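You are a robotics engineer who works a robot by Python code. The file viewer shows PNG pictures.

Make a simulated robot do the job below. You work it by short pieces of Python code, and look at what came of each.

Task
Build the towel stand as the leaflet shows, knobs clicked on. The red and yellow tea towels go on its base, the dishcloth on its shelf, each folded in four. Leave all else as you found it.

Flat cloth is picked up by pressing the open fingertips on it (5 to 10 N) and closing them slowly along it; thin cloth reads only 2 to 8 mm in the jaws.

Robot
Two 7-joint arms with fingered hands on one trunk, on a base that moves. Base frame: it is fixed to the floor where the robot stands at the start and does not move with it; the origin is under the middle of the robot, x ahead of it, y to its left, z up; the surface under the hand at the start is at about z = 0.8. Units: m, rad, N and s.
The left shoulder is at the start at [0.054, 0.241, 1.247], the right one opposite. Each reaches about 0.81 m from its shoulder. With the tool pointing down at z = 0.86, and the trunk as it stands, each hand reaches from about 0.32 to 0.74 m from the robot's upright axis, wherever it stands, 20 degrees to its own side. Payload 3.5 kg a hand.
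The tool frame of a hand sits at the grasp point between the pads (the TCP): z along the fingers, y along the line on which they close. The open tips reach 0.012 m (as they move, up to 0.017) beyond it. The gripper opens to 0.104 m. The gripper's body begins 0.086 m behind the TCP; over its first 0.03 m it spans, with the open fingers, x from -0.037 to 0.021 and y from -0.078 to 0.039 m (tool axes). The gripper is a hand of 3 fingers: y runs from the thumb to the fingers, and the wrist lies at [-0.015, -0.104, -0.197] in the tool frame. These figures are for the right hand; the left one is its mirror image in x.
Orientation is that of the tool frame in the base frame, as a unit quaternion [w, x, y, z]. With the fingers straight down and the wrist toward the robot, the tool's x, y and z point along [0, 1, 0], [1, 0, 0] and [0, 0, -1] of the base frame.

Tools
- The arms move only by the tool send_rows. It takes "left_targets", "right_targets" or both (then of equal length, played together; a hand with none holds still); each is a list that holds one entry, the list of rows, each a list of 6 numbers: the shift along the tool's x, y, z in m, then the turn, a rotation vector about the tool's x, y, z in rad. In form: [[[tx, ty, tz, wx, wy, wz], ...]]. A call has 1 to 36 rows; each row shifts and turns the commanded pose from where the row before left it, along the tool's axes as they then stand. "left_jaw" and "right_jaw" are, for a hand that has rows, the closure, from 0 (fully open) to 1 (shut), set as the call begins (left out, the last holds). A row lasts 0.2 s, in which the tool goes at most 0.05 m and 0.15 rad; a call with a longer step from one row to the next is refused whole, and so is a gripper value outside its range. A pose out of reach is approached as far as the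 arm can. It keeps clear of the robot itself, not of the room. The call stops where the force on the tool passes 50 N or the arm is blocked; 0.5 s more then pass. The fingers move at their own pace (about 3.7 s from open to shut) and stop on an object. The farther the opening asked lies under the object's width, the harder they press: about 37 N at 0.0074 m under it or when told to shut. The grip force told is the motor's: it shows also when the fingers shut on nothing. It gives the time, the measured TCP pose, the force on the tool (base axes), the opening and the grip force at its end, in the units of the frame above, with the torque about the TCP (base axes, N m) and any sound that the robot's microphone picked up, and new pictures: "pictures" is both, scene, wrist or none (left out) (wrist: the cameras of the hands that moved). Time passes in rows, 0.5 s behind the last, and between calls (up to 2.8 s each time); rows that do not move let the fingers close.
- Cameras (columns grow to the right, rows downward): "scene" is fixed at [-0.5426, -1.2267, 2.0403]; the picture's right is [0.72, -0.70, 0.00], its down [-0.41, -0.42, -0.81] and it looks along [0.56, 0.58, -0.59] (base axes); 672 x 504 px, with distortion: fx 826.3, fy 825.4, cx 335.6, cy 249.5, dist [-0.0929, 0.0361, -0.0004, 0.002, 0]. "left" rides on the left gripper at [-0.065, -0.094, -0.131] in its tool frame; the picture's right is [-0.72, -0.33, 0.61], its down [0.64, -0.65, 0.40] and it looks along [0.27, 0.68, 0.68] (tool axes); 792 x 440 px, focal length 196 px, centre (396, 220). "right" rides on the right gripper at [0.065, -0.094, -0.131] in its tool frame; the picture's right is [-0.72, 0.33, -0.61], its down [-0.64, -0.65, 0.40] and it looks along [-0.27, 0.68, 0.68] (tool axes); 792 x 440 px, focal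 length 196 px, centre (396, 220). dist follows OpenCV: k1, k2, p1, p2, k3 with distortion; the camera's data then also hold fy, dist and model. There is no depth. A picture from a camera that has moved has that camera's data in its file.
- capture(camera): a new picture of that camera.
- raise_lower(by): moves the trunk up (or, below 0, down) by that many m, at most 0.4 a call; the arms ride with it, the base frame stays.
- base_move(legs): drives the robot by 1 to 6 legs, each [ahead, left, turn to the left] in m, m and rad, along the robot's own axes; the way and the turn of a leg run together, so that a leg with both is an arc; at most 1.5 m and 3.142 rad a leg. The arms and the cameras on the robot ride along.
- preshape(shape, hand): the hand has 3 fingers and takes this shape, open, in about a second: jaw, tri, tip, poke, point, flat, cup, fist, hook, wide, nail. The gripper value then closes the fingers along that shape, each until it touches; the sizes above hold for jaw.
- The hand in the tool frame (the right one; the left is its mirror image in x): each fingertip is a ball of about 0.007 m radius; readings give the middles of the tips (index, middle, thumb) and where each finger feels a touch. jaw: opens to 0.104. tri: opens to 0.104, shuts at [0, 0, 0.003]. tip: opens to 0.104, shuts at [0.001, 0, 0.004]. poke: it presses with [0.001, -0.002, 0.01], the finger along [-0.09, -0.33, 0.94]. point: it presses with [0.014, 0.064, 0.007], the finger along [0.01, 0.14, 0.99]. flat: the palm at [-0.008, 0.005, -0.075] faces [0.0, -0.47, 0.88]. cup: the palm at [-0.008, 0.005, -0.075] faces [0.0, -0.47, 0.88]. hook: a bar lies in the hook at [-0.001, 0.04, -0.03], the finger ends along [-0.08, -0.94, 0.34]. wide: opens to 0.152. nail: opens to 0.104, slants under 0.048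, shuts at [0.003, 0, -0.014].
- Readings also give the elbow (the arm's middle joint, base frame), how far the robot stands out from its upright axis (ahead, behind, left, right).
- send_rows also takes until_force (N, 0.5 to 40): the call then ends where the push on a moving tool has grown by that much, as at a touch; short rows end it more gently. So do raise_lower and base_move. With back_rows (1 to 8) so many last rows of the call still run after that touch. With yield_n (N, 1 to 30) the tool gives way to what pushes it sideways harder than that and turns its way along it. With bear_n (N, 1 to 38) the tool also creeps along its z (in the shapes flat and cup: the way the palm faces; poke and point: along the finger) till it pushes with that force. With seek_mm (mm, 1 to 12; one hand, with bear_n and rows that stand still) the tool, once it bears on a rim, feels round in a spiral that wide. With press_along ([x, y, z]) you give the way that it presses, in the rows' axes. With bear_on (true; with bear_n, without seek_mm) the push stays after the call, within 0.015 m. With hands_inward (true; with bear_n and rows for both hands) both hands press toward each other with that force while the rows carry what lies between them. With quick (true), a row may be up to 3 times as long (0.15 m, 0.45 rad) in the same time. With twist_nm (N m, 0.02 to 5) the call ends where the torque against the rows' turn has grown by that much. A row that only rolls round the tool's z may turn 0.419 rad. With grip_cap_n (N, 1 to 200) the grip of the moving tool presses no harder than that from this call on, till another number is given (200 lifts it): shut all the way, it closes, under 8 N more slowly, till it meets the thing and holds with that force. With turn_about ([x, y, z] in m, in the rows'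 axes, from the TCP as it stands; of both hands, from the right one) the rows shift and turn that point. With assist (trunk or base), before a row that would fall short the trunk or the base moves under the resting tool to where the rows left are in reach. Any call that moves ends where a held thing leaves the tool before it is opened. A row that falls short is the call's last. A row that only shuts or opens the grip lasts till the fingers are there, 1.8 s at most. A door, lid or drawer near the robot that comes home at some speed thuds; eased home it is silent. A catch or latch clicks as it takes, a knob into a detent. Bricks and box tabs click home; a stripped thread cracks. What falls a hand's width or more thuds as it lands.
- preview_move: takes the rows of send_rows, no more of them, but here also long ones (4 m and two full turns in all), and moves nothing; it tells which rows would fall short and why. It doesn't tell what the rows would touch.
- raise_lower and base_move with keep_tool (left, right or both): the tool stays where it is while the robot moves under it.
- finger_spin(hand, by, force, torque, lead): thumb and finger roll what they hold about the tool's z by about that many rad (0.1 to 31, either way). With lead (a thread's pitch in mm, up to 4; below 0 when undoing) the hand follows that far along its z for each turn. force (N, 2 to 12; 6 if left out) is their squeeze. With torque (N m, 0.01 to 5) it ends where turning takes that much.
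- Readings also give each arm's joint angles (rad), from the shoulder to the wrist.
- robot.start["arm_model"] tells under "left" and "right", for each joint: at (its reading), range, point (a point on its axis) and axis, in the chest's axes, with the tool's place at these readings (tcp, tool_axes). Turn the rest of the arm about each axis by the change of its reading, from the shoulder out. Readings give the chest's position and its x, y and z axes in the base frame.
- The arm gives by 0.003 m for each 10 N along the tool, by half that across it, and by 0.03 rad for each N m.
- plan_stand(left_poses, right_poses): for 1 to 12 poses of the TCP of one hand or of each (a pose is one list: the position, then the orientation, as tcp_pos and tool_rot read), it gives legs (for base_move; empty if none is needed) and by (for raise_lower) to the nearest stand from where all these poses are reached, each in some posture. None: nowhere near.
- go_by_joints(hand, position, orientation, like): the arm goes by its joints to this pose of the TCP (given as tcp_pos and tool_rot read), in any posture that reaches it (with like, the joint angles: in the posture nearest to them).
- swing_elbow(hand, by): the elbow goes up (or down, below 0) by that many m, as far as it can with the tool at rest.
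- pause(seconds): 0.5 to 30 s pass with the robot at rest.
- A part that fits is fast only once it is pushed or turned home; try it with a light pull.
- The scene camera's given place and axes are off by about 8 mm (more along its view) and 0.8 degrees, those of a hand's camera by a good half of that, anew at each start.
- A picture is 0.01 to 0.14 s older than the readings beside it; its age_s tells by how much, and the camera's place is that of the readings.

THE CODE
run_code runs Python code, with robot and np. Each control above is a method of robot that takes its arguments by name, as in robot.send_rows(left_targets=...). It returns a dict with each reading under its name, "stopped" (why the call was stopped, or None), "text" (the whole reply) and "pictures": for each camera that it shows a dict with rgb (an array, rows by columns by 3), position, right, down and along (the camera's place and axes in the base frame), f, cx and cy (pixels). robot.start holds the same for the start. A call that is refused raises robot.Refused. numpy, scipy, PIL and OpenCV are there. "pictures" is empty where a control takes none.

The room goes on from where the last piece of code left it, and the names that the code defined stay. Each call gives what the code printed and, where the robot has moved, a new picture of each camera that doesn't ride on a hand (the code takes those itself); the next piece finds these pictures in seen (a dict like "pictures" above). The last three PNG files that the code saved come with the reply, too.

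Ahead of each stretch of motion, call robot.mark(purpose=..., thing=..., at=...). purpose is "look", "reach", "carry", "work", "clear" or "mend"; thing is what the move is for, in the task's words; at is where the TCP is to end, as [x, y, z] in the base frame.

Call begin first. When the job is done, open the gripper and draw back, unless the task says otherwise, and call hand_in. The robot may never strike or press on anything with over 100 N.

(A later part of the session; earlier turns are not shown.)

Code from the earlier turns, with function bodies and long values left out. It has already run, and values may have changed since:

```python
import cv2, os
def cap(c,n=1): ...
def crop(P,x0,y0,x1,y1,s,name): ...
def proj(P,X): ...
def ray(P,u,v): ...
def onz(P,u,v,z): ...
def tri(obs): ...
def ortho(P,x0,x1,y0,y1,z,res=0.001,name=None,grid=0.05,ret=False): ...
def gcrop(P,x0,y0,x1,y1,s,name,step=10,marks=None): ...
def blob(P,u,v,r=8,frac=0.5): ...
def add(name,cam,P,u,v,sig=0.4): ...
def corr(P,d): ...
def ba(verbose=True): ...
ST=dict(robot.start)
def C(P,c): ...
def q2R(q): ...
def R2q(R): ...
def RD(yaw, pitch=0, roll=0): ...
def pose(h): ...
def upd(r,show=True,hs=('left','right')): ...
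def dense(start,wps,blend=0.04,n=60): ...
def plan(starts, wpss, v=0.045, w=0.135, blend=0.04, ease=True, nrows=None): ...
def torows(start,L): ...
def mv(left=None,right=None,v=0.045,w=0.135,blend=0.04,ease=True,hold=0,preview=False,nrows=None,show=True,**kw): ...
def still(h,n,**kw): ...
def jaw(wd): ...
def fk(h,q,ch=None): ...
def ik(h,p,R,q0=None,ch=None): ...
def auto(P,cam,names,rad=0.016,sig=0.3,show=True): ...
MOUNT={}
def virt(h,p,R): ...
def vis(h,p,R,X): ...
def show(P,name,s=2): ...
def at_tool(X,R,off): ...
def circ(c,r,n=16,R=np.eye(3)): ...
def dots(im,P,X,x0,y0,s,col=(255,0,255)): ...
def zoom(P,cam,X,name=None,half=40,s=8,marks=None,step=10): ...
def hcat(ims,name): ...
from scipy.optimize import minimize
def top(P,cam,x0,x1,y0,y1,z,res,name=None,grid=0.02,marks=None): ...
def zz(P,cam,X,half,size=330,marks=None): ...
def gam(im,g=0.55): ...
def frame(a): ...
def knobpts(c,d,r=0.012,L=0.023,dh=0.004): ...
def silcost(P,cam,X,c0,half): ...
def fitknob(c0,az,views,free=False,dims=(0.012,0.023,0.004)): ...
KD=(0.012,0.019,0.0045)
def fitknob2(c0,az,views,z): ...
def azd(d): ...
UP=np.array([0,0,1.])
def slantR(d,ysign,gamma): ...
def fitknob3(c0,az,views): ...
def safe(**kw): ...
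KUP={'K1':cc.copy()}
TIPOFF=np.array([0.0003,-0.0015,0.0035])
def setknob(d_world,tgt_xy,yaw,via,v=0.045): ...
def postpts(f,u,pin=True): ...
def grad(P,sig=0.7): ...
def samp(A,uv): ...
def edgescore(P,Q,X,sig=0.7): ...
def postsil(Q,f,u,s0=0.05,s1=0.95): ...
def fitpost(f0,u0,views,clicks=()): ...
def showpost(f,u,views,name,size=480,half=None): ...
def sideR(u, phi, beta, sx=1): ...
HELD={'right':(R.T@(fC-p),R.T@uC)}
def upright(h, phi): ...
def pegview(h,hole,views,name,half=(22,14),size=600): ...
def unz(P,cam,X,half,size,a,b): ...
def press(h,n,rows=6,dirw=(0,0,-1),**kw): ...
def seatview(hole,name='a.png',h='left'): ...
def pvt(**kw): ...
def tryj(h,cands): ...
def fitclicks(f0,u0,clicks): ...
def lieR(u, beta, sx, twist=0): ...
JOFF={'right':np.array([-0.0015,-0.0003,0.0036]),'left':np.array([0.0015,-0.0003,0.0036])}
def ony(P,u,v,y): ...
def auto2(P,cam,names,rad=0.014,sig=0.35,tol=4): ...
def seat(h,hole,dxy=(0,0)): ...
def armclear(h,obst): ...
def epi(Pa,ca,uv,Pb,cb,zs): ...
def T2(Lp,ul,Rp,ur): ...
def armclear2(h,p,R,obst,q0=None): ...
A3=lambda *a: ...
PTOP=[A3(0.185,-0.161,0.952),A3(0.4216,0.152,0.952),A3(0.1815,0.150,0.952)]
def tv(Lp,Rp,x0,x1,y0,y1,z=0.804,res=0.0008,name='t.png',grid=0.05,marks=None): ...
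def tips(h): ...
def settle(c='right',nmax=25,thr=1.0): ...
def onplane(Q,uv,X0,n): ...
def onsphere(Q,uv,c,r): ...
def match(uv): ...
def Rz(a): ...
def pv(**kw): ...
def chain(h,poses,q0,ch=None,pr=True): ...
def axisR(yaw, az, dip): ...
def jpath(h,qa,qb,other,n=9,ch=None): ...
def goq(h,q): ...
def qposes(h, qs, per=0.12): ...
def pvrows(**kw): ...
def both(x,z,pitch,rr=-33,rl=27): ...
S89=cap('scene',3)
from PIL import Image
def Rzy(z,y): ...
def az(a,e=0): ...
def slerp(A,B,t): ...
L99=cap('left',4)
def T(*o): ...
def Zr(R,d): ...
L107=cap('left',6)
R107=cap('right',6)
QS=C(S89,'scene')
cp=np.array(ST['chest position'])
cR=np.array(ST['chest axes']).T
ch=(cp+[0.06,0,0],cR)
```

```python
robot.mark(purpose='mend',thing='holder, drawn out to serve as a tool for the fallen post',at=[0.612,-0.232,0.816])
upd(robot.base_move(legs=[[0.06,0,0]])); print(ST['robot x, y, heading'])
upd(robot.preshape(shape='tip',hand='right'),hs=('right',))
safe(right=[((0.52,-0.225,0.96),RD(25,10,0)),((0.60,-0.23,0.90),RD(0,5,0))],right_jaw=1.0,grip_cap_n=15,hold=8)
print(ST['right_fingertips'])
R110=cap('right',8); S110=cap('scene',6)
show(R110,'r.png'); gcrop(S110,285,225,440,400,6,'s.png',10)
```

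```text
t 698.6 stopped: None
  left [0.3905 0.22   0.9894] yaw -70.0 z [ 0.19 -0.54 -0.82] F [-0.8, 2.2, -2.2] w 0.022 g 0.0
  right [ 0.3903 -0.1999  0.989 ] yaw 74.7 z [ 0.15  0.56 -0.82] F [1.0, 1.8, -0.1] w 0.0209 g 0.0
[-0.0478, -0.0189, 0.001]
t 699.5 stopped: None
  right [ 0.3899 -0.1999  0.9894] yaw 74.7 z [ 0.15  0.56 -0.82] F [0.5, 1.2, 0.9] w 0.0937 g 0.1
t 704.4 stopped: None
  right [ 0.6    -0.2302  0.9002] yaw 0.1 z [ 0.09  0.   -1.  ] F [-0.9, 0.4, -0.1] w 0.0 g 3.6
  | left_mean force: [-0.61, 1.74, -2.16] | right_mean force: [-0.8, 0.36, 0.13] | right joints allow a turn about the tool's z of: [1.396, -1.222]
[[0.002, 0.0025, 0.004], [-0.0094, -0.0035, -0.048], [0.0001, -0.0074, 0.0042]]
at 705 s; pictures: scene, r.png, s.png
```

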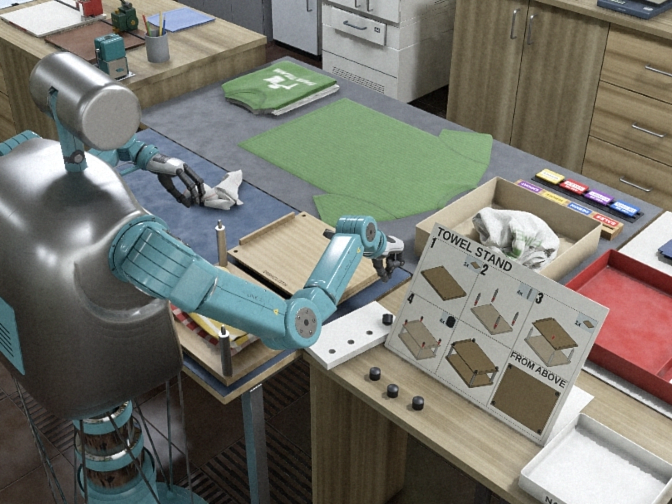

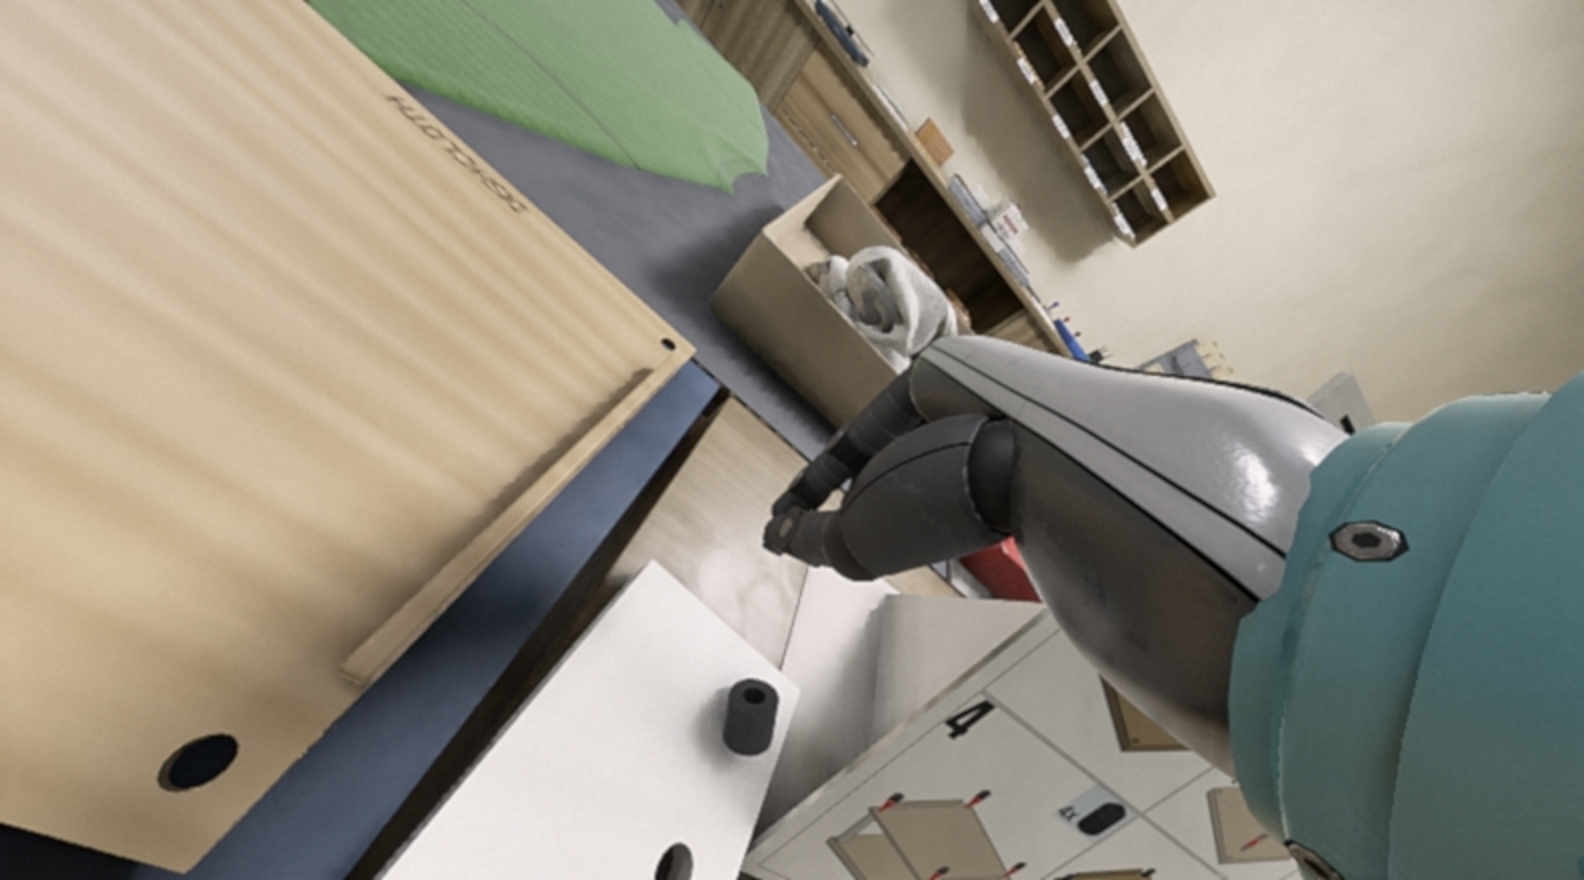

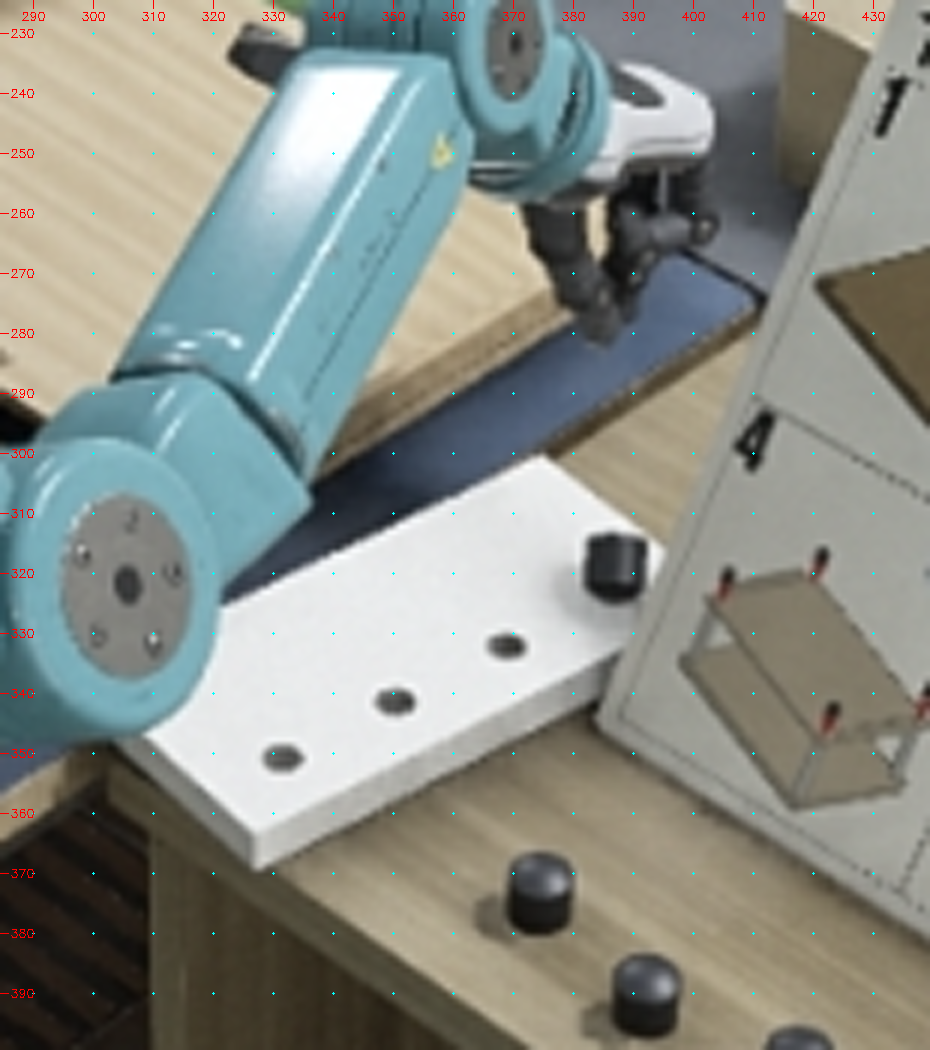

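```python
QR=C(R110,'right'); QS=C(S110,'scene')
print('FL',onz(QR,654/2,561/2,0.82),'FR',onz(QR,799/2,692/2,0.82),'h3',onz(QR,674/2,864/2,0.82))
print('shelf sNR',onz(QR,198/2,761/2,0.8235),'corner',onz(QR,185/2,872/2,0.8235),'sFR',onz(QR,668/2,344/2,0.8235))
def fitknob5(c0,d0,views):
    c0=np.array(c0,float); F=frame(np.array(d0,float))
    def mk(x):
        d=F[:,2]+F[:,0]*x[3]*0.08+F[:,1]*x[4]*0.08; return c0+x[:3]*.001,d/np.linalg.norm(d)
    def f(x):
        c,d=mk(x); X=knobpts(c,d,*KD); return sum(silcost(P,cam,X,c0,h) for P,cam,h in views)
    s=minimize(f,np.zeros(5),method='Nelder-Mead',options=dict(initial_simplex=np.vstack([np.zeros(5),np.eye(5)*1.5]),xatol=.03,fatol=1e-5,maxfev=900))
    return mk(s.x)
c0=T((QR,375.5,358),(QS,387,319))[0]; print(c0)
c4,d4=fitknob5(c0,az(-140,-40),[(R110,'right',30),(S110,'scene',9)])
print(np.round(c4,4),np.round(d4,3),'az %.0f el %.0f'%(np.degrees(np.arctan2(d4[1],d4[0])),np.degrees(np.arcsin(d4[2]))))
X=knobpts(c4,d4,*KD)
def ov(P,cam,X,c,half,s):
    Q=C(P,cam); u,v=proj(Q,np.array(c))[0][0]; x0,y0=int(u-half),int(v-half)
    im=cv2.resize(P['rgb'][max(y0,0):y0+2*half,max(x0,0):x0+2*half],None,fx=s,fy=s,interpolation=cv2.INTER_CUBIC); im=gam(im,0.6).copy()
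    for a,b in proj(Q,np.array(X))[0]: cv2.circle(im,(int((a-max(x0,0)+.5)*s),int((b-max(y0,0)+.5)*s)),2,(255,0,255),-1)
    return im
Image.fromarray(np.hstack([ov(R110,'right',X,c4,30,10),ov(S110,'scene',X,c4,10,30)])).save('a.png')
```

```text
FL [ 0.58738474 -0.20801794  0.82      ] FR [ 0.57336819 -0.31715609  0.82      ] h3 [ 0.49567739 -0.2782499   0.82      ]
shelf sNR [ 0.47879886 -0.13667052  0.8235    ] corner [ 0.46335635 -0.15326935  0.8235    ] sFR [ 0.71625397 -0.13290608  0.8235    ]
[ 0.547 -0.283  0.834]
[ 0.5477 -0.2822  0.8324] [-0.627 -0.483 -0.611] az -142 el -38
at 705 s; pictures: a.png
```

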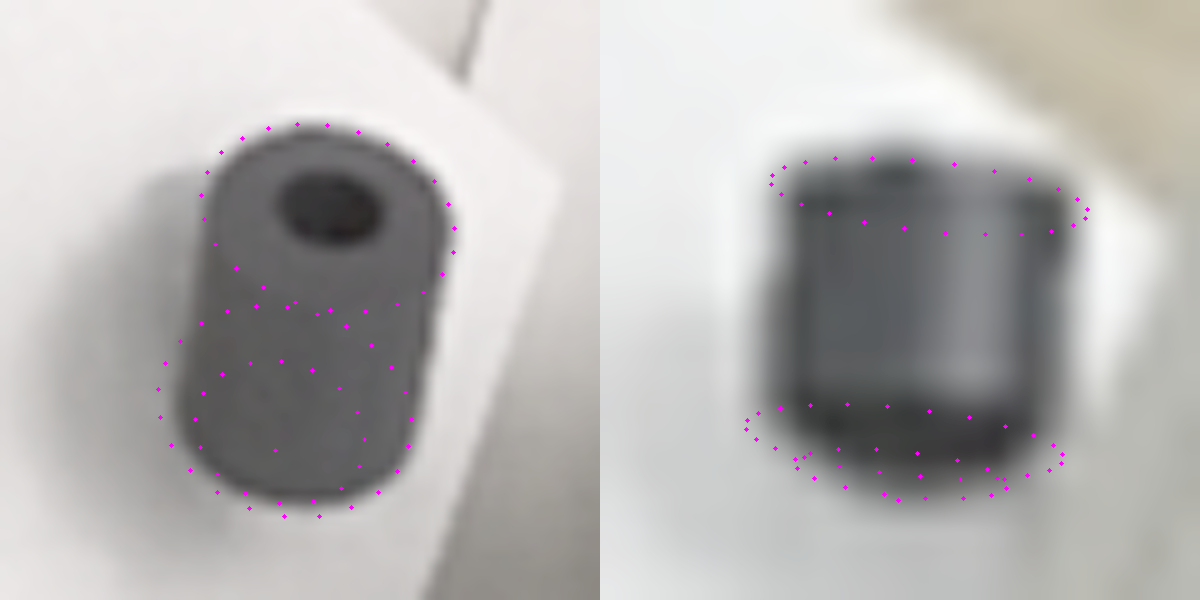

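```python
print('leaflet foot',onz(QR,744/2,862/2,0.803))
safe(right=[((0.611,-0.236,0.85),RD(0,3,0)),((0.611,-0.236,0.8165),RD(0,0,0)),((0.602,-0.236,0.8165),RD(0,0,0))],v=0.02,blend=0.005)
r=safe(right=[((0.530,-0.227,0.8165),RD(0,0,0))],v=0.006,until_force=8)
R111=cap('right',8); S111=cap('scene',6)
show(R111,'r.png'); gcrop(S111,260,255,415,410,6,'s.png',10)
```

```text
leaflet foot [ 0.50495112 -0.32244052  0.803     ]
t 706.5 stopped: None
  right [ 0.6023 -0.2359  0.8169] yaw -0.2 z [ 0. -0. -1.] F [1.0, 0.8, 1.2] w 0.0 g 2.7
  | right joints allow a turn about the tool's z of: [0.873, -0.698]
t 710.1 stopped: None
  right [ 0.5299 -0.2274  0.8178] yaw -0.2 z [ 0. -0. -1.] F [2.1, 0.3, 1.8] w 0.0077 g 5.6
  | right_touch: [-, -, [-0.0002, -0.0163, -0.0017]] | right joints allow a turn about the tool's z of: [1.571, -1.396]
at 713 s; pictures: scene, r.png, s.png
```

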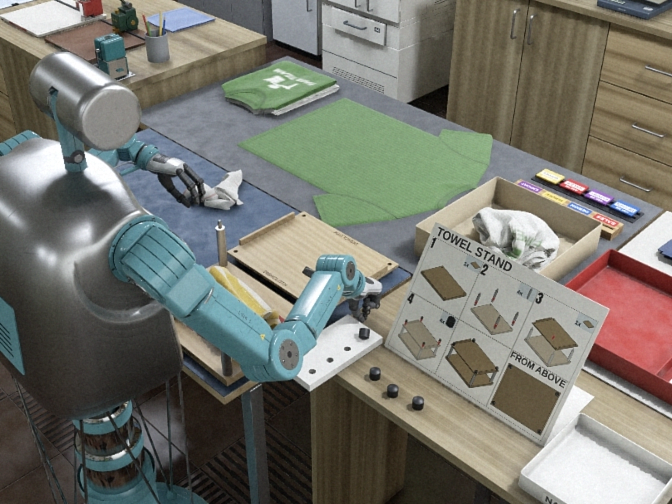

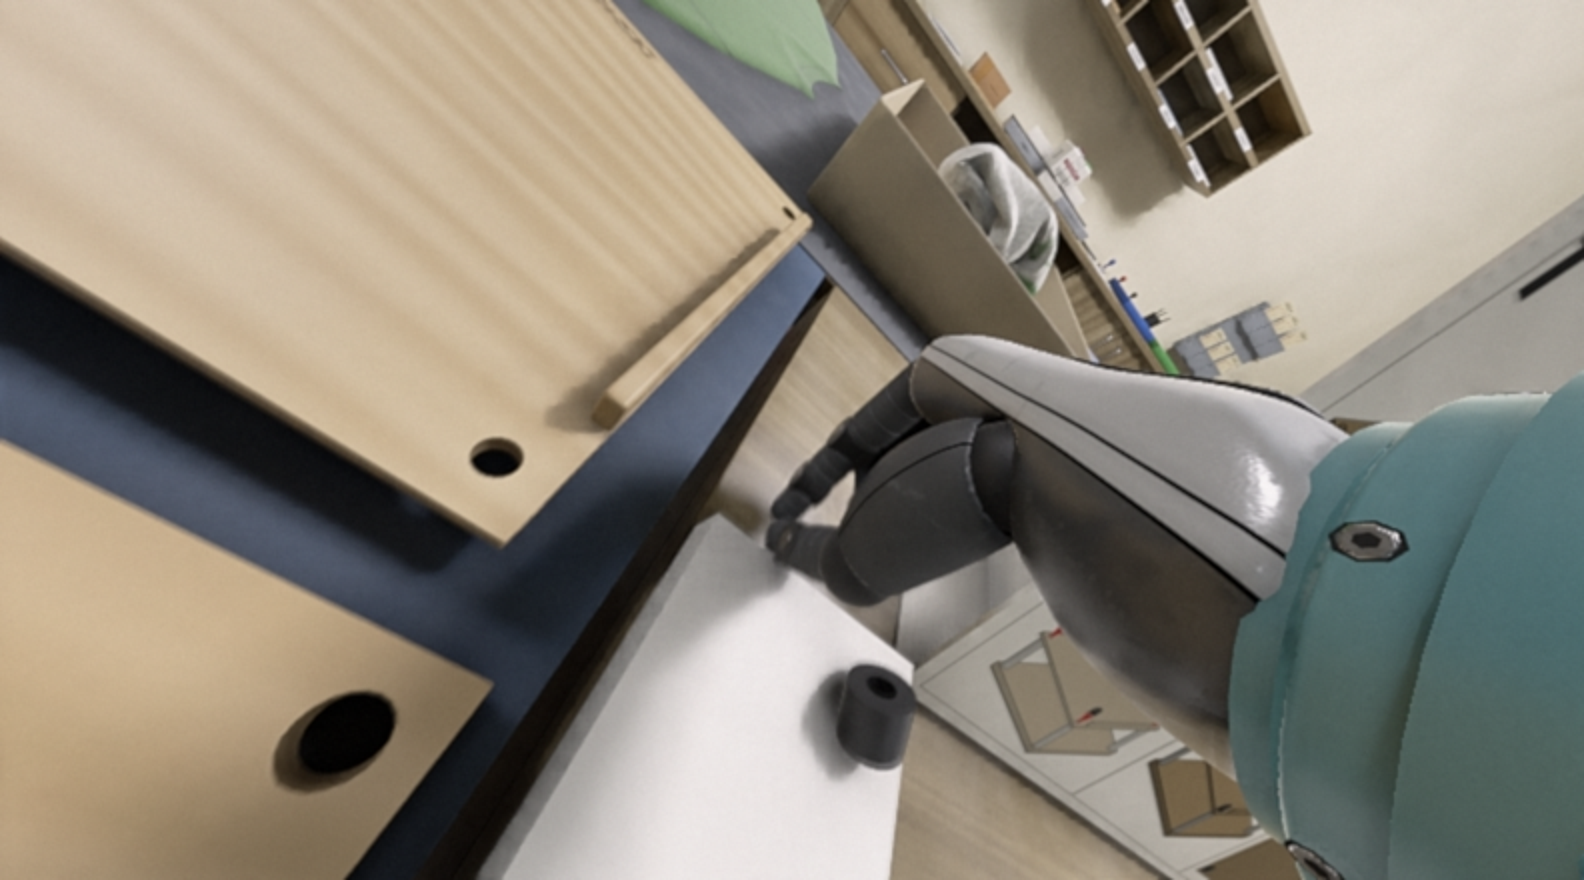

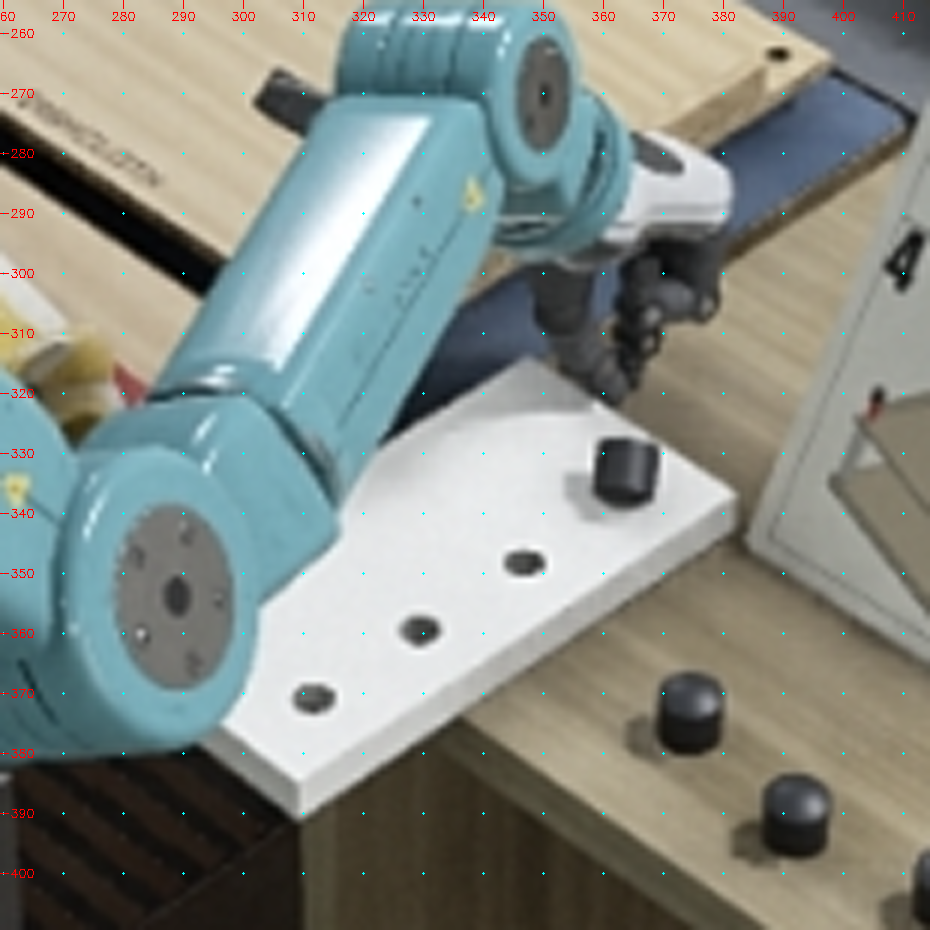

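```python
QR=C(R111,'right'); QS=C(S111,'scene')
HFL=onz(QR,716/2,514/2,0.82); HFR=onz(QR,916/2,664/2,0.82); print(HFL,HFR,onz(QS,309.5,385,0.82),onz(QS,382.5,337,0.82))
print('b2FR',onz(QR,347/2,732/2,0.8213))
c0=T((QR,438,358),(QS,364,333))[0]; print(c0)
c4,d4=fitknob5(c0,az(-135,-40),[(R111,'right',36),(S111,'scene',9)])
a4=np.degrees(np.arctan2(d4[1],d4[0])); print(np.round(c4,4),np.round(d4,3),'az %.0f el %.0f'%(a4,np.degrees(np.arcsin(d4[2]))))
X=knobpts(c4,d4,*KD)
Image.fromarray(np.hstack([ov(R111,'right',X,c4,30,10),ov(S111,'scene',X,c4,10,30)])).save('a.png')
print(ST['right_joint angles'])
G4=RD(a4+90,0,64); g4=at_tool(c4,G4,TIPOFF['right'])
chain('right',[((0.52,-0.235,0.87),RD(-10,0,10)),(g4-G4[:,2]*0.05+[0,0,0.02],G4),(g4,G4),(g4+[0,0,0.05],G4),((0.43,-0.40,0.93),RD(-10,0,10)),((0.42,-0.5,0.9),RD(15,0,-30)),((0.41,-0.56,0.81),RD(25,0,-58))],ST['right_joint angles'])
```

```text
[ 0.50585808 -0.19727376  0.82      ] [ 0.50718372 -0.30950478  0.82      ] [ 0.28709349 -0.30602565  0.82      ] [ 0.50646818 -0.30750719  0.82      ]
b2FR [ 0.4240134  -0.15740633  0.8213    ]
[ 0.476 -0.279  0.832]
[ 0.4769 -0.2776  0.8301] [-0.689 -0.416 -0.593] az -149 el -36
[0.569, 0.318, -0.494, 1.403, 0.209, -1.107, 0.459]
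Traceback (most recent call last):
  File "code310", line 10, in <module>
    G4=RD(a4+90,0,64); g4=at_tool(c4,G4,TIPOFF['right'])
                                        ~~~~~~^^^^^^^^^
IndexError: only integers, slices (`:`), ellipsis (`...`), numpy.newaxis (`None`) and integer or boolean arrays are valid indices
at 713 s; pictures: a.png
```

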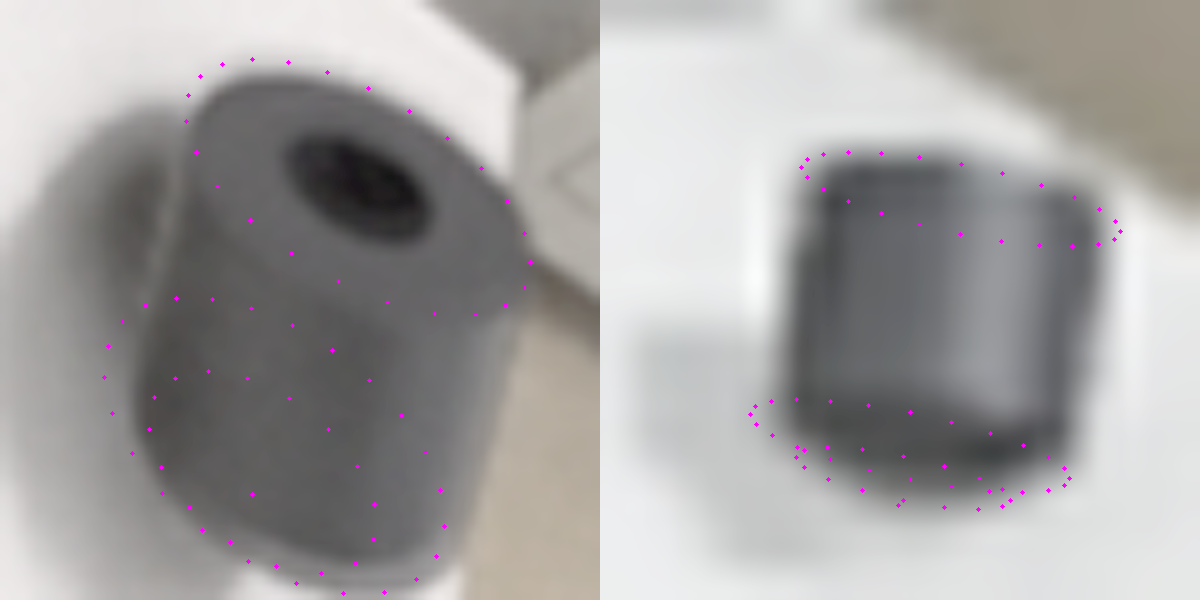

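```python
c4=np.array([0.4765,-0.279,0.832]); d4=az(-143,-38)
G4=RD(-53,0,64); g4=at_tool(c4,G4,TIPOFF); print(g4, G4.T@d4)
W=[((0.535,-0.225,0.875),RD(-5,0,5)),((0.47,-0.285,0.90),RD(-35,0,45)),(g4-G4[:,2]*0.03+[0,0,0.015],G4),(g4,G4),(g4+[-0.01,0,0.05],G4),((0.42,-0.40,0.93),RD(-15,0,10)),((0.41,-0.52,0.9),RD(10,0,-35)),((0.41,-0.56,0.81),RD(25,0,-58))]
qs=chain('right',W,ST['right_joint angles'])
print(pv(right=W))
for (p,R),q in zip(W,qs): print(armclear2('right',np.array(p),R,PTOP[:1],q)[2],np.round(np.array(p)+R@MOUNT['right'][0],3))
```

```text
[ 0.47478536 -0.28217028  0.83326466] [-0.89879405 -0.         -0.43837115]
[ 0.535 -0.225  0.875] [ 0.6   0.32 -0.43  1.53  0.26 -1.27  0.53] 0.0 0.0 elbow [ 0.17 -0.34  1.01] forearm down -12
[ 0.47  -0.285  0.9  ] [ 0.07  0.21  0.14  1.93  0.42 -0.98  0.8 ] 0.0 0.0 elbow [ 0.03 -0.33  0.96] forearm down -15
[ 0.453 -0.298  0.861] [-0.11 -0.03  0.24  1.82  0.45 -0.44  0.83] 0.0 0.0 elbow [-0.03 -0.26  0.95] forearm down 3
[ 0.475 -0.282  0.833] [-0.04 -0.04  0.21  1.66  0.44 -0.34  0.8 ] 0.0 0.0 elbow [-0.01 -0.25  0.95] forearm down 9
[ 0.465 -0.282  0.883] [-0.07 -0.1   0.25  1.88  0.36 -0.53  0.84] 0.0 0.0 elbow [-0.01 -0.24  0.95] forearm down -1
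[ 0.42 -0.4   0.93] [ 0.15  0.64  0.14  1.99  0.59 -1.39  0.46] 0.0 0.0 elbow [ 0.05 -0.44  1.01] forearm down -23
[ 0.41 -0.52  0.9 ] [-0.01  0.92 -0.03  1.92  0.26 -1.06  0.06] 0.0 0.0 elbow [ 0.02 -0.5   1.07] forearm down -1
[ 0.41 -0.56  0.81] [-0.13  0.67 -0.02  1.57 -0.38 -0.45 -0.02] 0.0 0.0 elbow [-0.02 -0.45  1.01] forearm down 18
OK
[np.float64(0.138)] [ 0.446 -0.164  1.01 ]
[np.float64(0.137)] [ 0.367 -0.269  1.038]
[np.float64(0.101)] [ 0.326 -0.277  0.977]
[np.float64(0.087)] [ 0.348 -0.26   0.949]
[np.float64(0.08)] [ 0.338 -0.26   0.999]
[np.float64(0.239)] [ 0.34  -0.336  1.069]
[np.float64(0.251)] [ 0.295 -0.411  0.969]
[np.float64(0.25)] [ 0.264 -0.469  0.824]
at 713 s; pictures: scene
```

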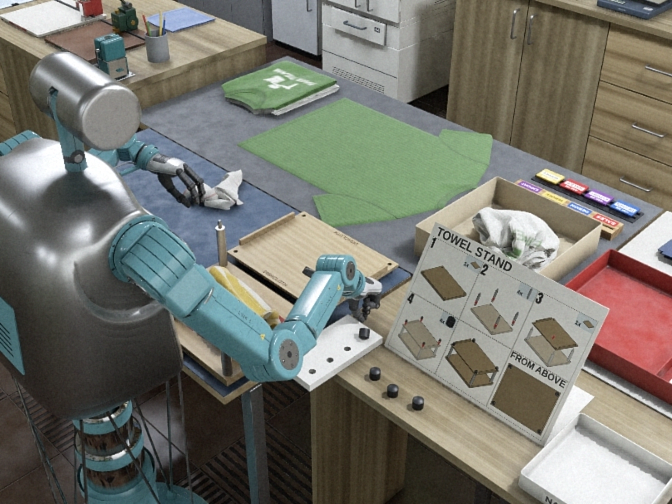

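```python
robot.mark(purpose='mend',thing='toppled knob on the holder',at=[float(x) for x in g4])
safe(right=W[:2]+[(g4-G4[:,2]*0.022+[0,0,0.010],G4)],right_jaw=jaw(0.042),grip_cap_n=6,v=0.035,blend=0.02,hold=1)
R112=cap('right',8); S112=cap('scene',6)
c,d=fitknob5(c4,d4,[(R112,'right',24),(R111,'right',36),(S111,'scene',9)]); print(c,d)
print(ST['right_fingertips'])
Image.fromarray(np.hstack([ov(R112,'right',knobpts(c4,d4,*KD),c4,40,8),ov(S112,'scene',knobpts(c4,d4,*KD),c4,20,16)])).save('a.png')
```

```text
t 716.3 stopped: None
  right [ 0.4585 -0.294   0.8516] yaw -52.7 z [ 0.71  0.55 -0.44] F [0.4, 0.7, 1.8] w 0.0436 g 0.0
  | right joints allow a turn about the tool's z of: [0.349, -5.236]
[ 0.4767787  -0.27777676  0.83031026] [-0.62711341 -0.48286085 -0.61120714]
[[0.0002, 0.0282, 0.0041], [-0.0092, -0.004, -0.0477], [0.0001, -0.0293, 0.0026]]
at 716 s; pictures: scene, a.png
```

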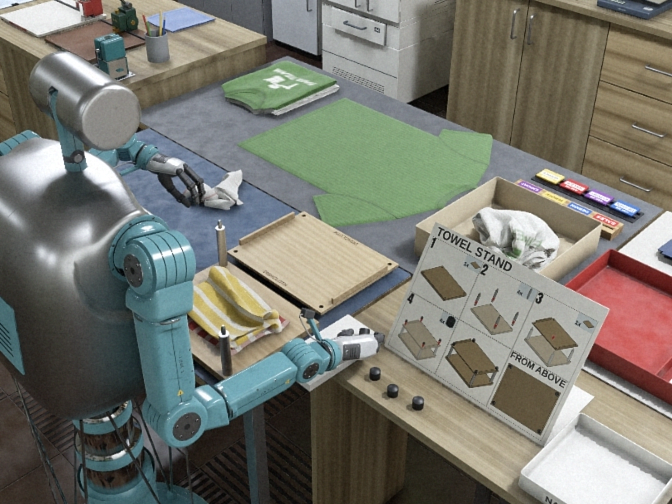

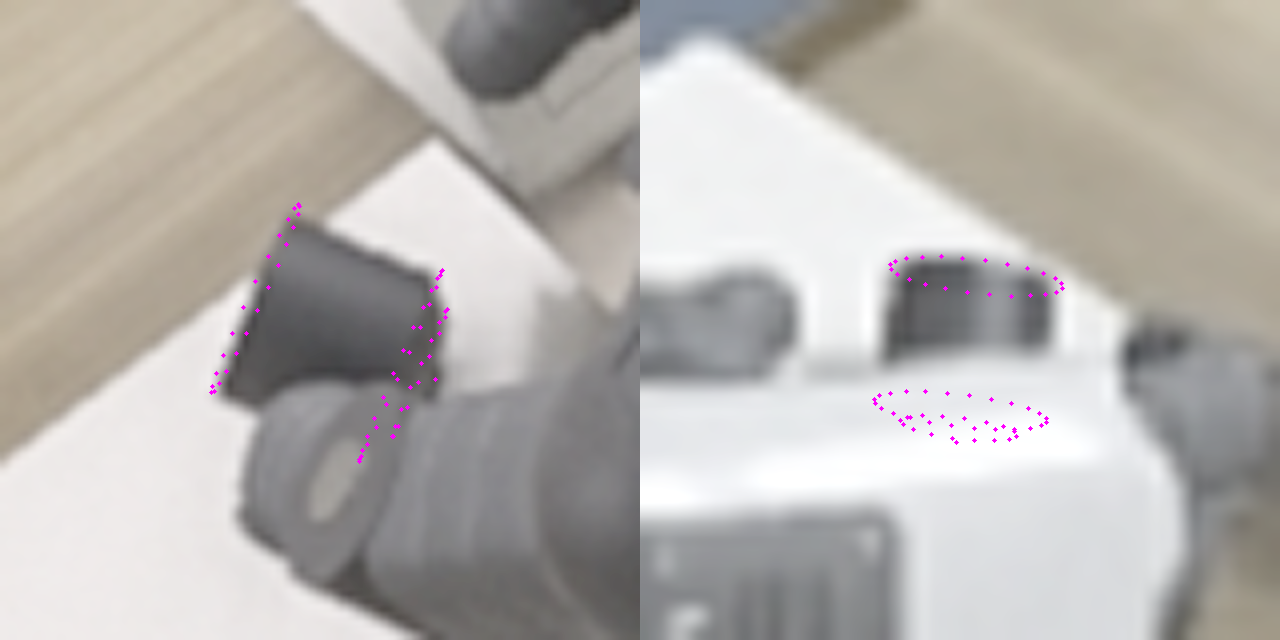

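```python
g4=at_tool(c4+[0,0.0003,-0.0006],G4,TIPOFF)
safe(right=[(g4,G4)],v=0.012)
still('right',9,right_jaw=1.0,grip_cap_n=6)
print(ST['right_fingertips'])
safe(right=[(g4+[-0.003,-0.002,0.02],G4),(g4+[-0.015,-0.012,0.05],G4)],v=0.015,hold=1)
R113=cap('right',8); p,R=pose('right'); ft=np.array(ST['right_fingertips']); cc=p+R@((ft[0]+ft[2])/2)
Image.fromarray(ov(R113,'right',knobpts(cc,d4,*KD),cc,40,10)).save('a.png')
```

```text
t 717.5 stopped: None
  right [ 0.4752 -0.2821  0.8338] yaw -53.1 z [ 0.72  0.54 -0.44] F [-0.1, 1.6, 2.0] w 0.0436 g 0.3
  | right joints allow a turn about the tool's z of: [0.175, -5.236]
t 720.7 stopped: None
  right [ 0.475  -0.2822  0.8337] yaw -53.1 z [ 0.72  0.54 -0.44] F [0.0, 1.5, 1.9] w 0.0185 g 6.1
  | left_mean force: [-1.28, 1.61, -1.72] | right_mean force: [-0.06, 1.51, 1.9] | right_touch: [[0.0006, 0.0104, 0.0032], -, [0.0005, -0.0123, 0.0046]] | right joints allow a turn about the tool's z of: [0.175, -5.236]
[[0.0001, 0.0153, 0.0039], [-0.0094, -0.0021, -0.0589], [-0.0001, -0.0184, 0.0032]]
t 722.3 stopped: None
  right [ 0.4599 -0.2941  0.8827] yaw -53.2 z [ 0.72  0.54 -0.43] F [0.0, 1.3, 0.8] w 0.0185 g 6.0
  | right_touch: [[0.0006, 0.0106, 0.0033], -, [-0.0009, -0.0121, 0.0032]] | right joints allow a turn about the tool's z of: [0.349, -5.411]
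at 722 s; pictures: scene, a.png
```

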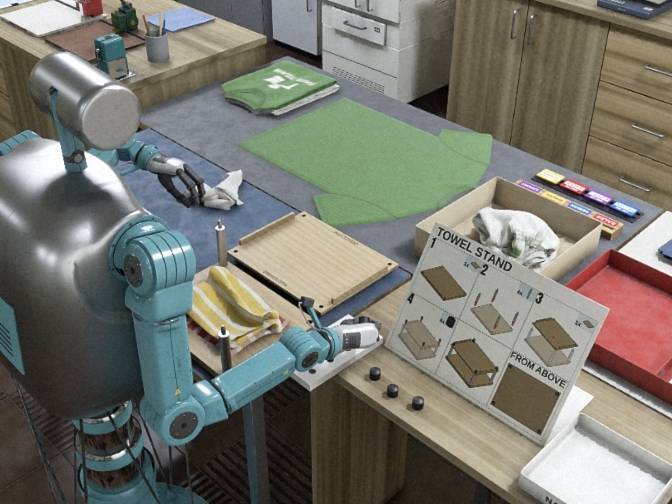

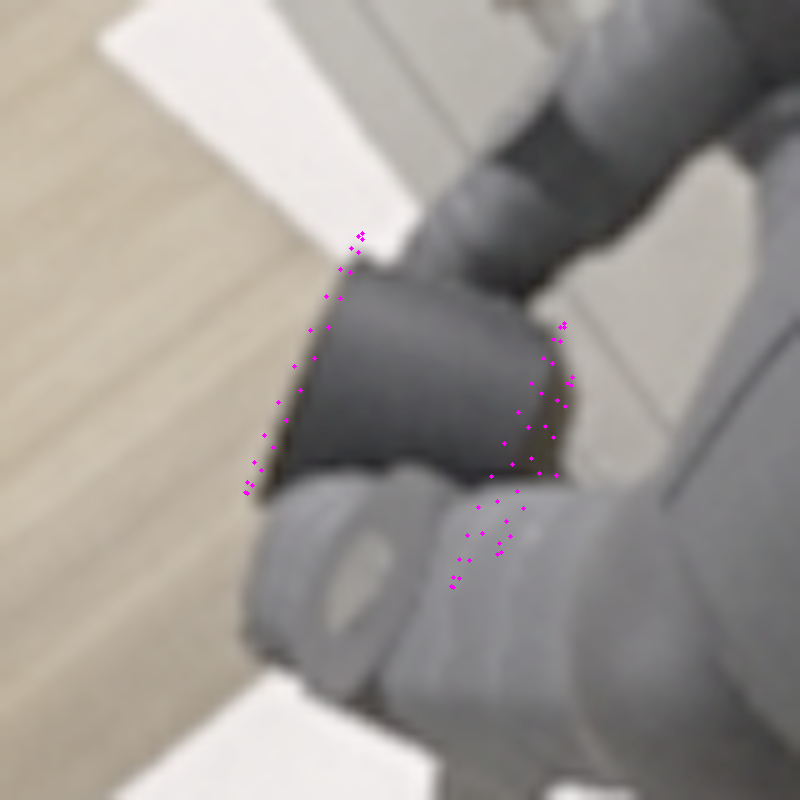

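```python
Rs=RD(42,0,-62); off=(ft[0]+ft[2])/2
g=at_tool([0.425,-0.572,0.8095],Rs,off)
W=[((0.42,-0.40,0.93),RD(-15,0,10)),((0.415,-0.53,0.89),RD(25,0,-40)),(g+[0,0,0.035],Rs),(g+[0,0,0.006],Rs)]
chain('right',W,ST['right_joint angles'])
robot.mark(purpose='mend',thing='toppled knob, stood up on the desk',at=[float(x) for x in g])
safe(right=W,blend=0.025,v=0.04)
r=safe(right=[(g+[0,0,-0.004],Rs)],v=0.004,ease=False,until_force=3)
p,R=pose('right'); cc=p+R@off; print(cc)
R114=cap('right',6); S114=cap('scene',6)
Image.fromarray(np.hstack([ov(R114,'right',knobpts(cc,UP,*KD),cc,40,8),ov(S114,'scene',knobpts(cc,UP,*KD),cc,40,8)])).save('a.png')
```

```text
[ 0.42 -0.4   0.93] [ 0.13  0.84  0.01  1.99  0.67 -1.26  0.64] 0.0 0.0 elbow [ 0.04 -0.48  1.05] forearm down -15
[ 0.415 -0.53   0.89 ] [-0.11  1.18 -0.17  1.86  0.28 -0.69  0.12] 0.0 0.0 elbow [ 0.01 -0.54  1.13] forearm down 16
[ 0.424 -0.569  0.846] [-0.21  0.87 -0.01  1.55 -0.16 -0.13 -0.19] 0.0 0.0 elbow [-0.02 -0.49  1.06] forearm down 22
[ 0.424 -0.569  0.817] [-0.15  0.79 -0.02  1.44 -0.2  -0.06 -0.22] 0.0 0.0 elbow [-0.02 -0.47  1.04] forearm down 24
t 727.4 stopped: None
  right [ 0.4241 -0.5677  0.8158] yaw 42.1 z [ 0.59 -0.66 -0.47] F [-2.7, -1.4, 2.8] w 0.0185 g 5.8
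  | right_touch: [[0.0001, 0.0108, 0.0029], -, [0.0003, -0.0119, 0.0039]] | right joints allow a turn about the tool's z of: [4.189, -4.189]
t 728.8 stopped: stopped in row 3 (right hand): the force on the tool changed by as much as was asked; the commanded pose now lies on the row's line, as far along as the tool got
  right [ 0.424  -0.5688  0.8111] yaw 42.1 z [ 0.59 -0.66 -0.47] F [-3.1, -0.4, 5.4] w 0.0165 g 6.4
  | right_touch: [[0.0012, 0.0096, 0.0027], -, [-0.001, -0.0123, 0.004]] | right joints allow a turn about the tool's z of: [4.189, -4.189] | stopped in row 3 (right hand): the force on the tool changed by as much as was asked; the commanded pose now lies on the row's line, as far along as the tool got
[ 0.42494487 -0.57216671  0.80943342]
at 729 s; pictures: scene, a.png
```

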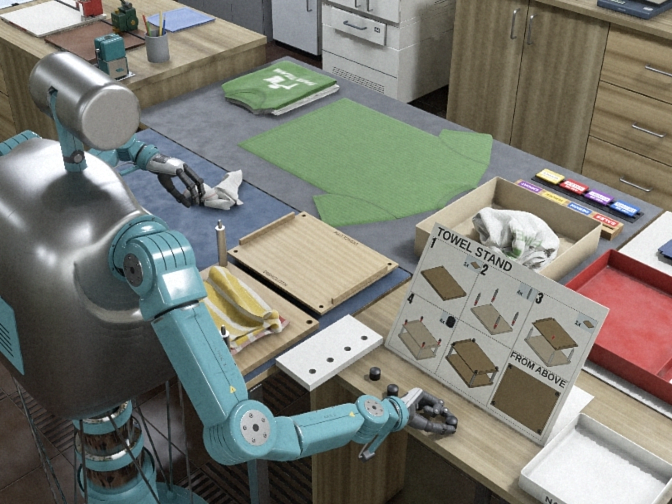

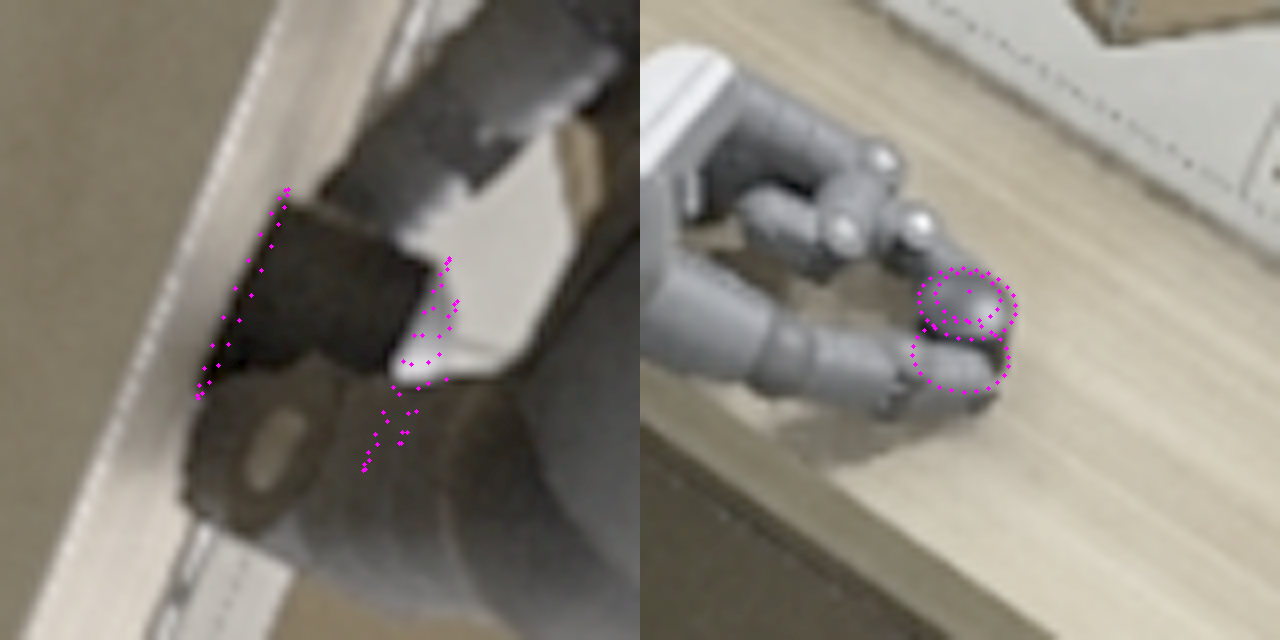

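```python
robot.mark(purpose='clear',thing='knob',at=[0.39,-0.40,1.0])
still('right',5,right_jaw=jaw(0.038))
p,R=pose('right')
safe(right=[(p+[-0.008,0.009,0.035],R),((0.40,-0.50,0.93),RD(35,0,-30)),((0.39,-0.33,1.02),RD(50,0,-10))],blend=0.025,v=0.04)
print(ST['right_joint angles'],ST['left_joint angles'])
cp=np.array(ST['chest position']); cR=np.array(ST['chest axes']).T; print(cp)
for dy in (0.10,0.17):
    ch=(cp+[0,dy,0],cR); print('dy',dy)
    chain('right',[((0.507,0.189,0.90),RD(90,0,-25)),((0.507,0.189,0.836),RD(90,0,-25)),((0.507,0.165,0.945),RD(90,-15,-25))],[0.8,0.3,-0.5,1.3,0.9,-1,-1.2],ch)
    for sk in (20,30):
        chain('left',[((0.45,0.33,1.03),RD(-20,10,0)),((0.50,0.32,1.0),RD(50,-30,-10)),((0.555,0.24,0.95),RD(90,-65,-sk)),((0.593,0.135,0.91),RD(90,-70,-sk)),((0.55,0.12,1.1),RD(80,-40,-sk)),((0.40,0.25,1.25),RD(30,0,-sk))],ST['left_joint angles'],ch)
```

```text
t 730.9 stopped: None
  right [ 0.4238 -0.5689  0.8101] yaw 42.1 z [ 0.59 -0.66 -0.47] F [-2.9, -0.5, 2.3] w 0.037 g 0.1
  | left_mean force: [-1.22, 1.74, -2.04] | right_mean force: [-2.99, -0.55, 2.94] | right joints allow a turn about the tool's z of: [4.189, -4.189]
t 733.8 stopped: None
  right [ 0.3903 -0.33    1.0207] yaw 50.1 z [ 0.13 -0.11 -0.99] F [-1.3, -1.2, 0.4] w 0.037 g 0.1
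  | right joints allow a turn about the tool's z of: [2.618, 0.0]
[-0.428, 2.485, -0.129, 2.121, 1.089, 0.15, 0.595] [0.222, 0.693, 0.058, 1.763, 1.84, -1.286, -1.122]
[-0.0131 -0.0191  1.2534]
dy 0.1
[0.507 0.189 0.9  ] [ 0.86 -0.14 -0.75  1.12  0.66 -1.05 -1.  ] 0.0 0.0 elbow [ 0.23 -0.1   1.05] forearm down -7
[0.507 0.189 0.836] [ 0.82 -0.18 -0.76  0.92  0.69 -0.87 -1.13] 0.0 0.0 elbow [ 0.22 -0.09  1.05] forearm down 5
[0.507 0.165 0.945] [ 1.   -0.17 -0.82  1.15  0.56 -1.34 -0.89] 0.0 0.0 elbow [ 0.25 -0.09  1.09] forearm down -13
[0.45 0.33 1.03] [ 0.48  0.46 -0.04  2.14  0.65 -1.6   0.04] 0.0 0.0 elbow [0.14 0.45 1.01] forearm down -44
[0.5  0.32 1.  ] [ 0.97 -0.31  0.5   1.51 -0.6  -1.98  0.46] 0.0 0.0 elbow [0.25 0.24 1.09] forearm down -28
[0.555 0.24  0.95 ] [ 0.91 -0.37  0.7   1.37 -0.21 -1.79  1.42] 0.0 0.0 elbow [0.23 0.23 1.07] forearm down -11
[0.593 0.135 0.91 ] [ 0.92 -0.37  0.56  0.98 -0.07 -1.46  1.63] 0.0 0.0 elbow [0.23 0.23 1.08] forearm down 1
[0.55 0.12 1.1 ] [ 1.14 -0.37 -0.    1.21 -0.21 -1.98  1.79] 0.0207 0.021 elbow [0.26 0.21 1.14] forearm down -35
[0.4  0.25 1.25] [ 0.87 -0.37 -0.03  2.24 -0.54 -1.98  0.32] 0.086 0.252 elbow [0.22 0.21 1.07] forearm down -72
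[0.45 0.33 1.03] [ 0.48  0.46 -0.04  2.14  0.65 -1.6   0.04] 0.0 0.0 elbow [0.14 0.45 1.01] forearm down -44
[0.5  0.32 1.  ] [ 0.97 -0.31  0.5   1.51 -0.6  -1.98  0.46] 0.0 0.0 elbow [0.25 0.24 1.09] forearm down -28
[0.555 0.24  0.95 ] [ 0.75 -0.37  0.54  1.53 -0.08 -1.71  1.62] 0.0 0.0 elbow [0.2  0.23 1.04] forearm down -15
[0.593 0.135 0.91 ] [ 0.76 -0.37  0.36  1.17  0.03 -1.38  1.84] 0.0 0.0 elbow [0.2  0.22 1.04] forearm down -4
[0.55 0.12 1.1 ] [ 1.   -0.37 -0.1   1.47 -0.24 -1.98  1.9 ] 0.0069 0.013 elbow [0.24 0.21 1.1 ] forearm down -42
[0.4  0.25 1.25] [ 0.82 -0.37  0.01  2.33 -0.38 -1.98  0.45] 0.0756 0.229 elbow [0.21 0.21 1.06] forearm down -72
dy 0.17
[0.507 0.189 0.9  ] [ 0.8   0.04 -0.71  1.32  0.75 -1.13 -1.04] 0.0 0.0 elbow [ 0.22 -0.08  1.04] forearm down -10
[0.507 0.189 0.836] [ 0.74  0.01 -0.73  1.15  0.77 -0.96 -1.17] 0.0 0.0 elbow [ 0.21 -0.07  1.02] forearm down 1
[0.507 0.165 0.945] [ 0.94  0.02 -0.79  1.37  0.64 -1.41 -0.93] 0.0 0.0 elbow [ 0.25 -0.08  1.07] forearm down -17
[0.45 0.33 1.03] [ 0.53  0.28 -0.18  2.17  0.44 -1.68  0.1 ] 0.0 0.0 elbow [0.16 0.47 1.  ] forearm down -48
[0.5  0.32 1.  ] [ 0.92 -0.37  0.33  1.49 -0.55 -1.98  0.66] 0.0057 0.007 elbow [0.23 0.29 1.08] forearm down -29
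[0.555 0.24  0.95 ] [ 0.79 -0.37  0.4   1.37 -0.05 -1.73  1.68] 0.0 0.0 elbow [0.21 0.29 1.05] forearm down -15
[0.593 0.135 0.91 ] [ 0.91 -0.37  0.29  0.87  0.07 -1.34  1.85] 0.0 0.0 elbow [0.23 0.29 1.08] forearm down 1
[0.55 0.12 1.1 ] [ 1.22 -0.29 -0.38  1.12  0.18 -1.98  2.16] 0.0 0.0 elbow [0.28 0.3  1.15] forearm down -33
[0.4  0.25 1.25] [ 1.87  0.54 -1.13  2.09  1.24 -1.98  2.01] 0.0 0.0 elbow [0.27 0.52 1.32] forearm down -24
[0.45 0.33 1.03] [ 0.53  0.28 -0.18  2.17  0.44 -1.68  0.1 ] 0.0 0.0 elbow [0.16 0.47 1.  ] forearm down -48
[0.5  0.32 1.  ] [ 0.92 -0.37  0.33  1.49 -0.55 -1.98  0.66] 0.0057 0.007 elbow [0.23 0.29 1.08] forearm down -29
[0.555 0.24  0.95 ] [ 0.66 -0.37  0.27  1.52 -0.02 -1.63  1.85] 0.0 0.0 elbow [0.18 0.29 1.03] forearm down -18
[0.593 0.135 0.91 ] [ 0.76 -0.37  0.12  1.07  0.08 -1.26  2.06] 0.0 0.0 elbow [0.2  0.29 1.05] forearm down -3
[0.55 0.12 1.1 ] [ 1.08 -0.37 -0.31  1.31 -0.08 -1.95  2.17] 0.0 0.0 elbow [0.25 0.27 1.12] forearm down -38
[0.4  0.25 1.25] [ 0.78 -0.37 -0.22  2.29 -0.4  -1.98  0.67] 0.0706 0.221 elbow [0.21 0.28 1.05] forearm down -76
at 734 s; pictures: scene
```

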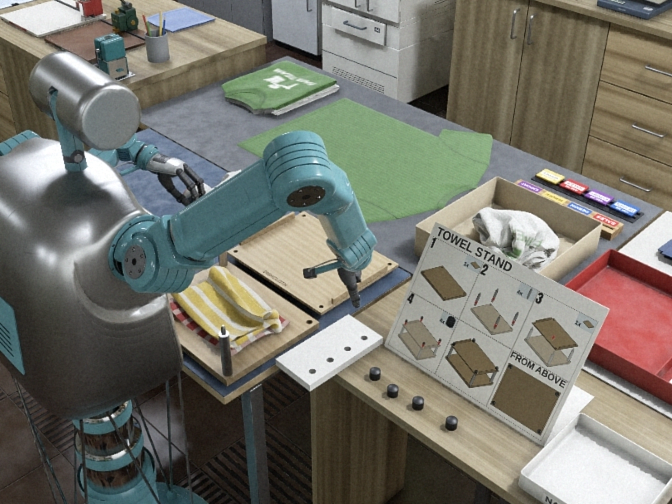

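```python
P0=np.array([0.0715,-0.910,0.011]); HD=-28.7; hF=az(HD); lF=az(HD+90)
def ps(L,Rr):
    kw={}
    if L: kw['left_poses']=[list(map(float,p))+list(map(float,R2q(R))) for p,R in L]
    if Rr: kw['right_poses']=[list(map(float,p))+list(map(float,R2q(R))) for p,R in Rr]
    return robot.plan_stand(**kw)['text']
Lp=[(P0+0.024*hF+[0,0,0.294],RD(HD,0,-25)),(P0+0.10*hF+[0,0,0.285],RD(HD,-15,-25))]
for pit,ro in ((8,0),(8,15),(15,0),(15,15),(-5,15)):
    Rp=[(P0-0.047*hF+[0,0,0.179],RD(HD,pit,ro)),(P0-0.09*hF+[0,0,0.179],RD(HD,pit,ro))]
    print(pit,ro,ps(Lp,Rp))
print(ST['robot x, y, heading'])
```

```text
8 0 legs: None
by: None
8 15 legs: None
by: None
15 0 legs: None
by: None
15 15 legs: None
by: None
-5 15 legs: None
by: None
[-0.0476, -0.0189, 0.001]
at 734 s; pictures: scene
```

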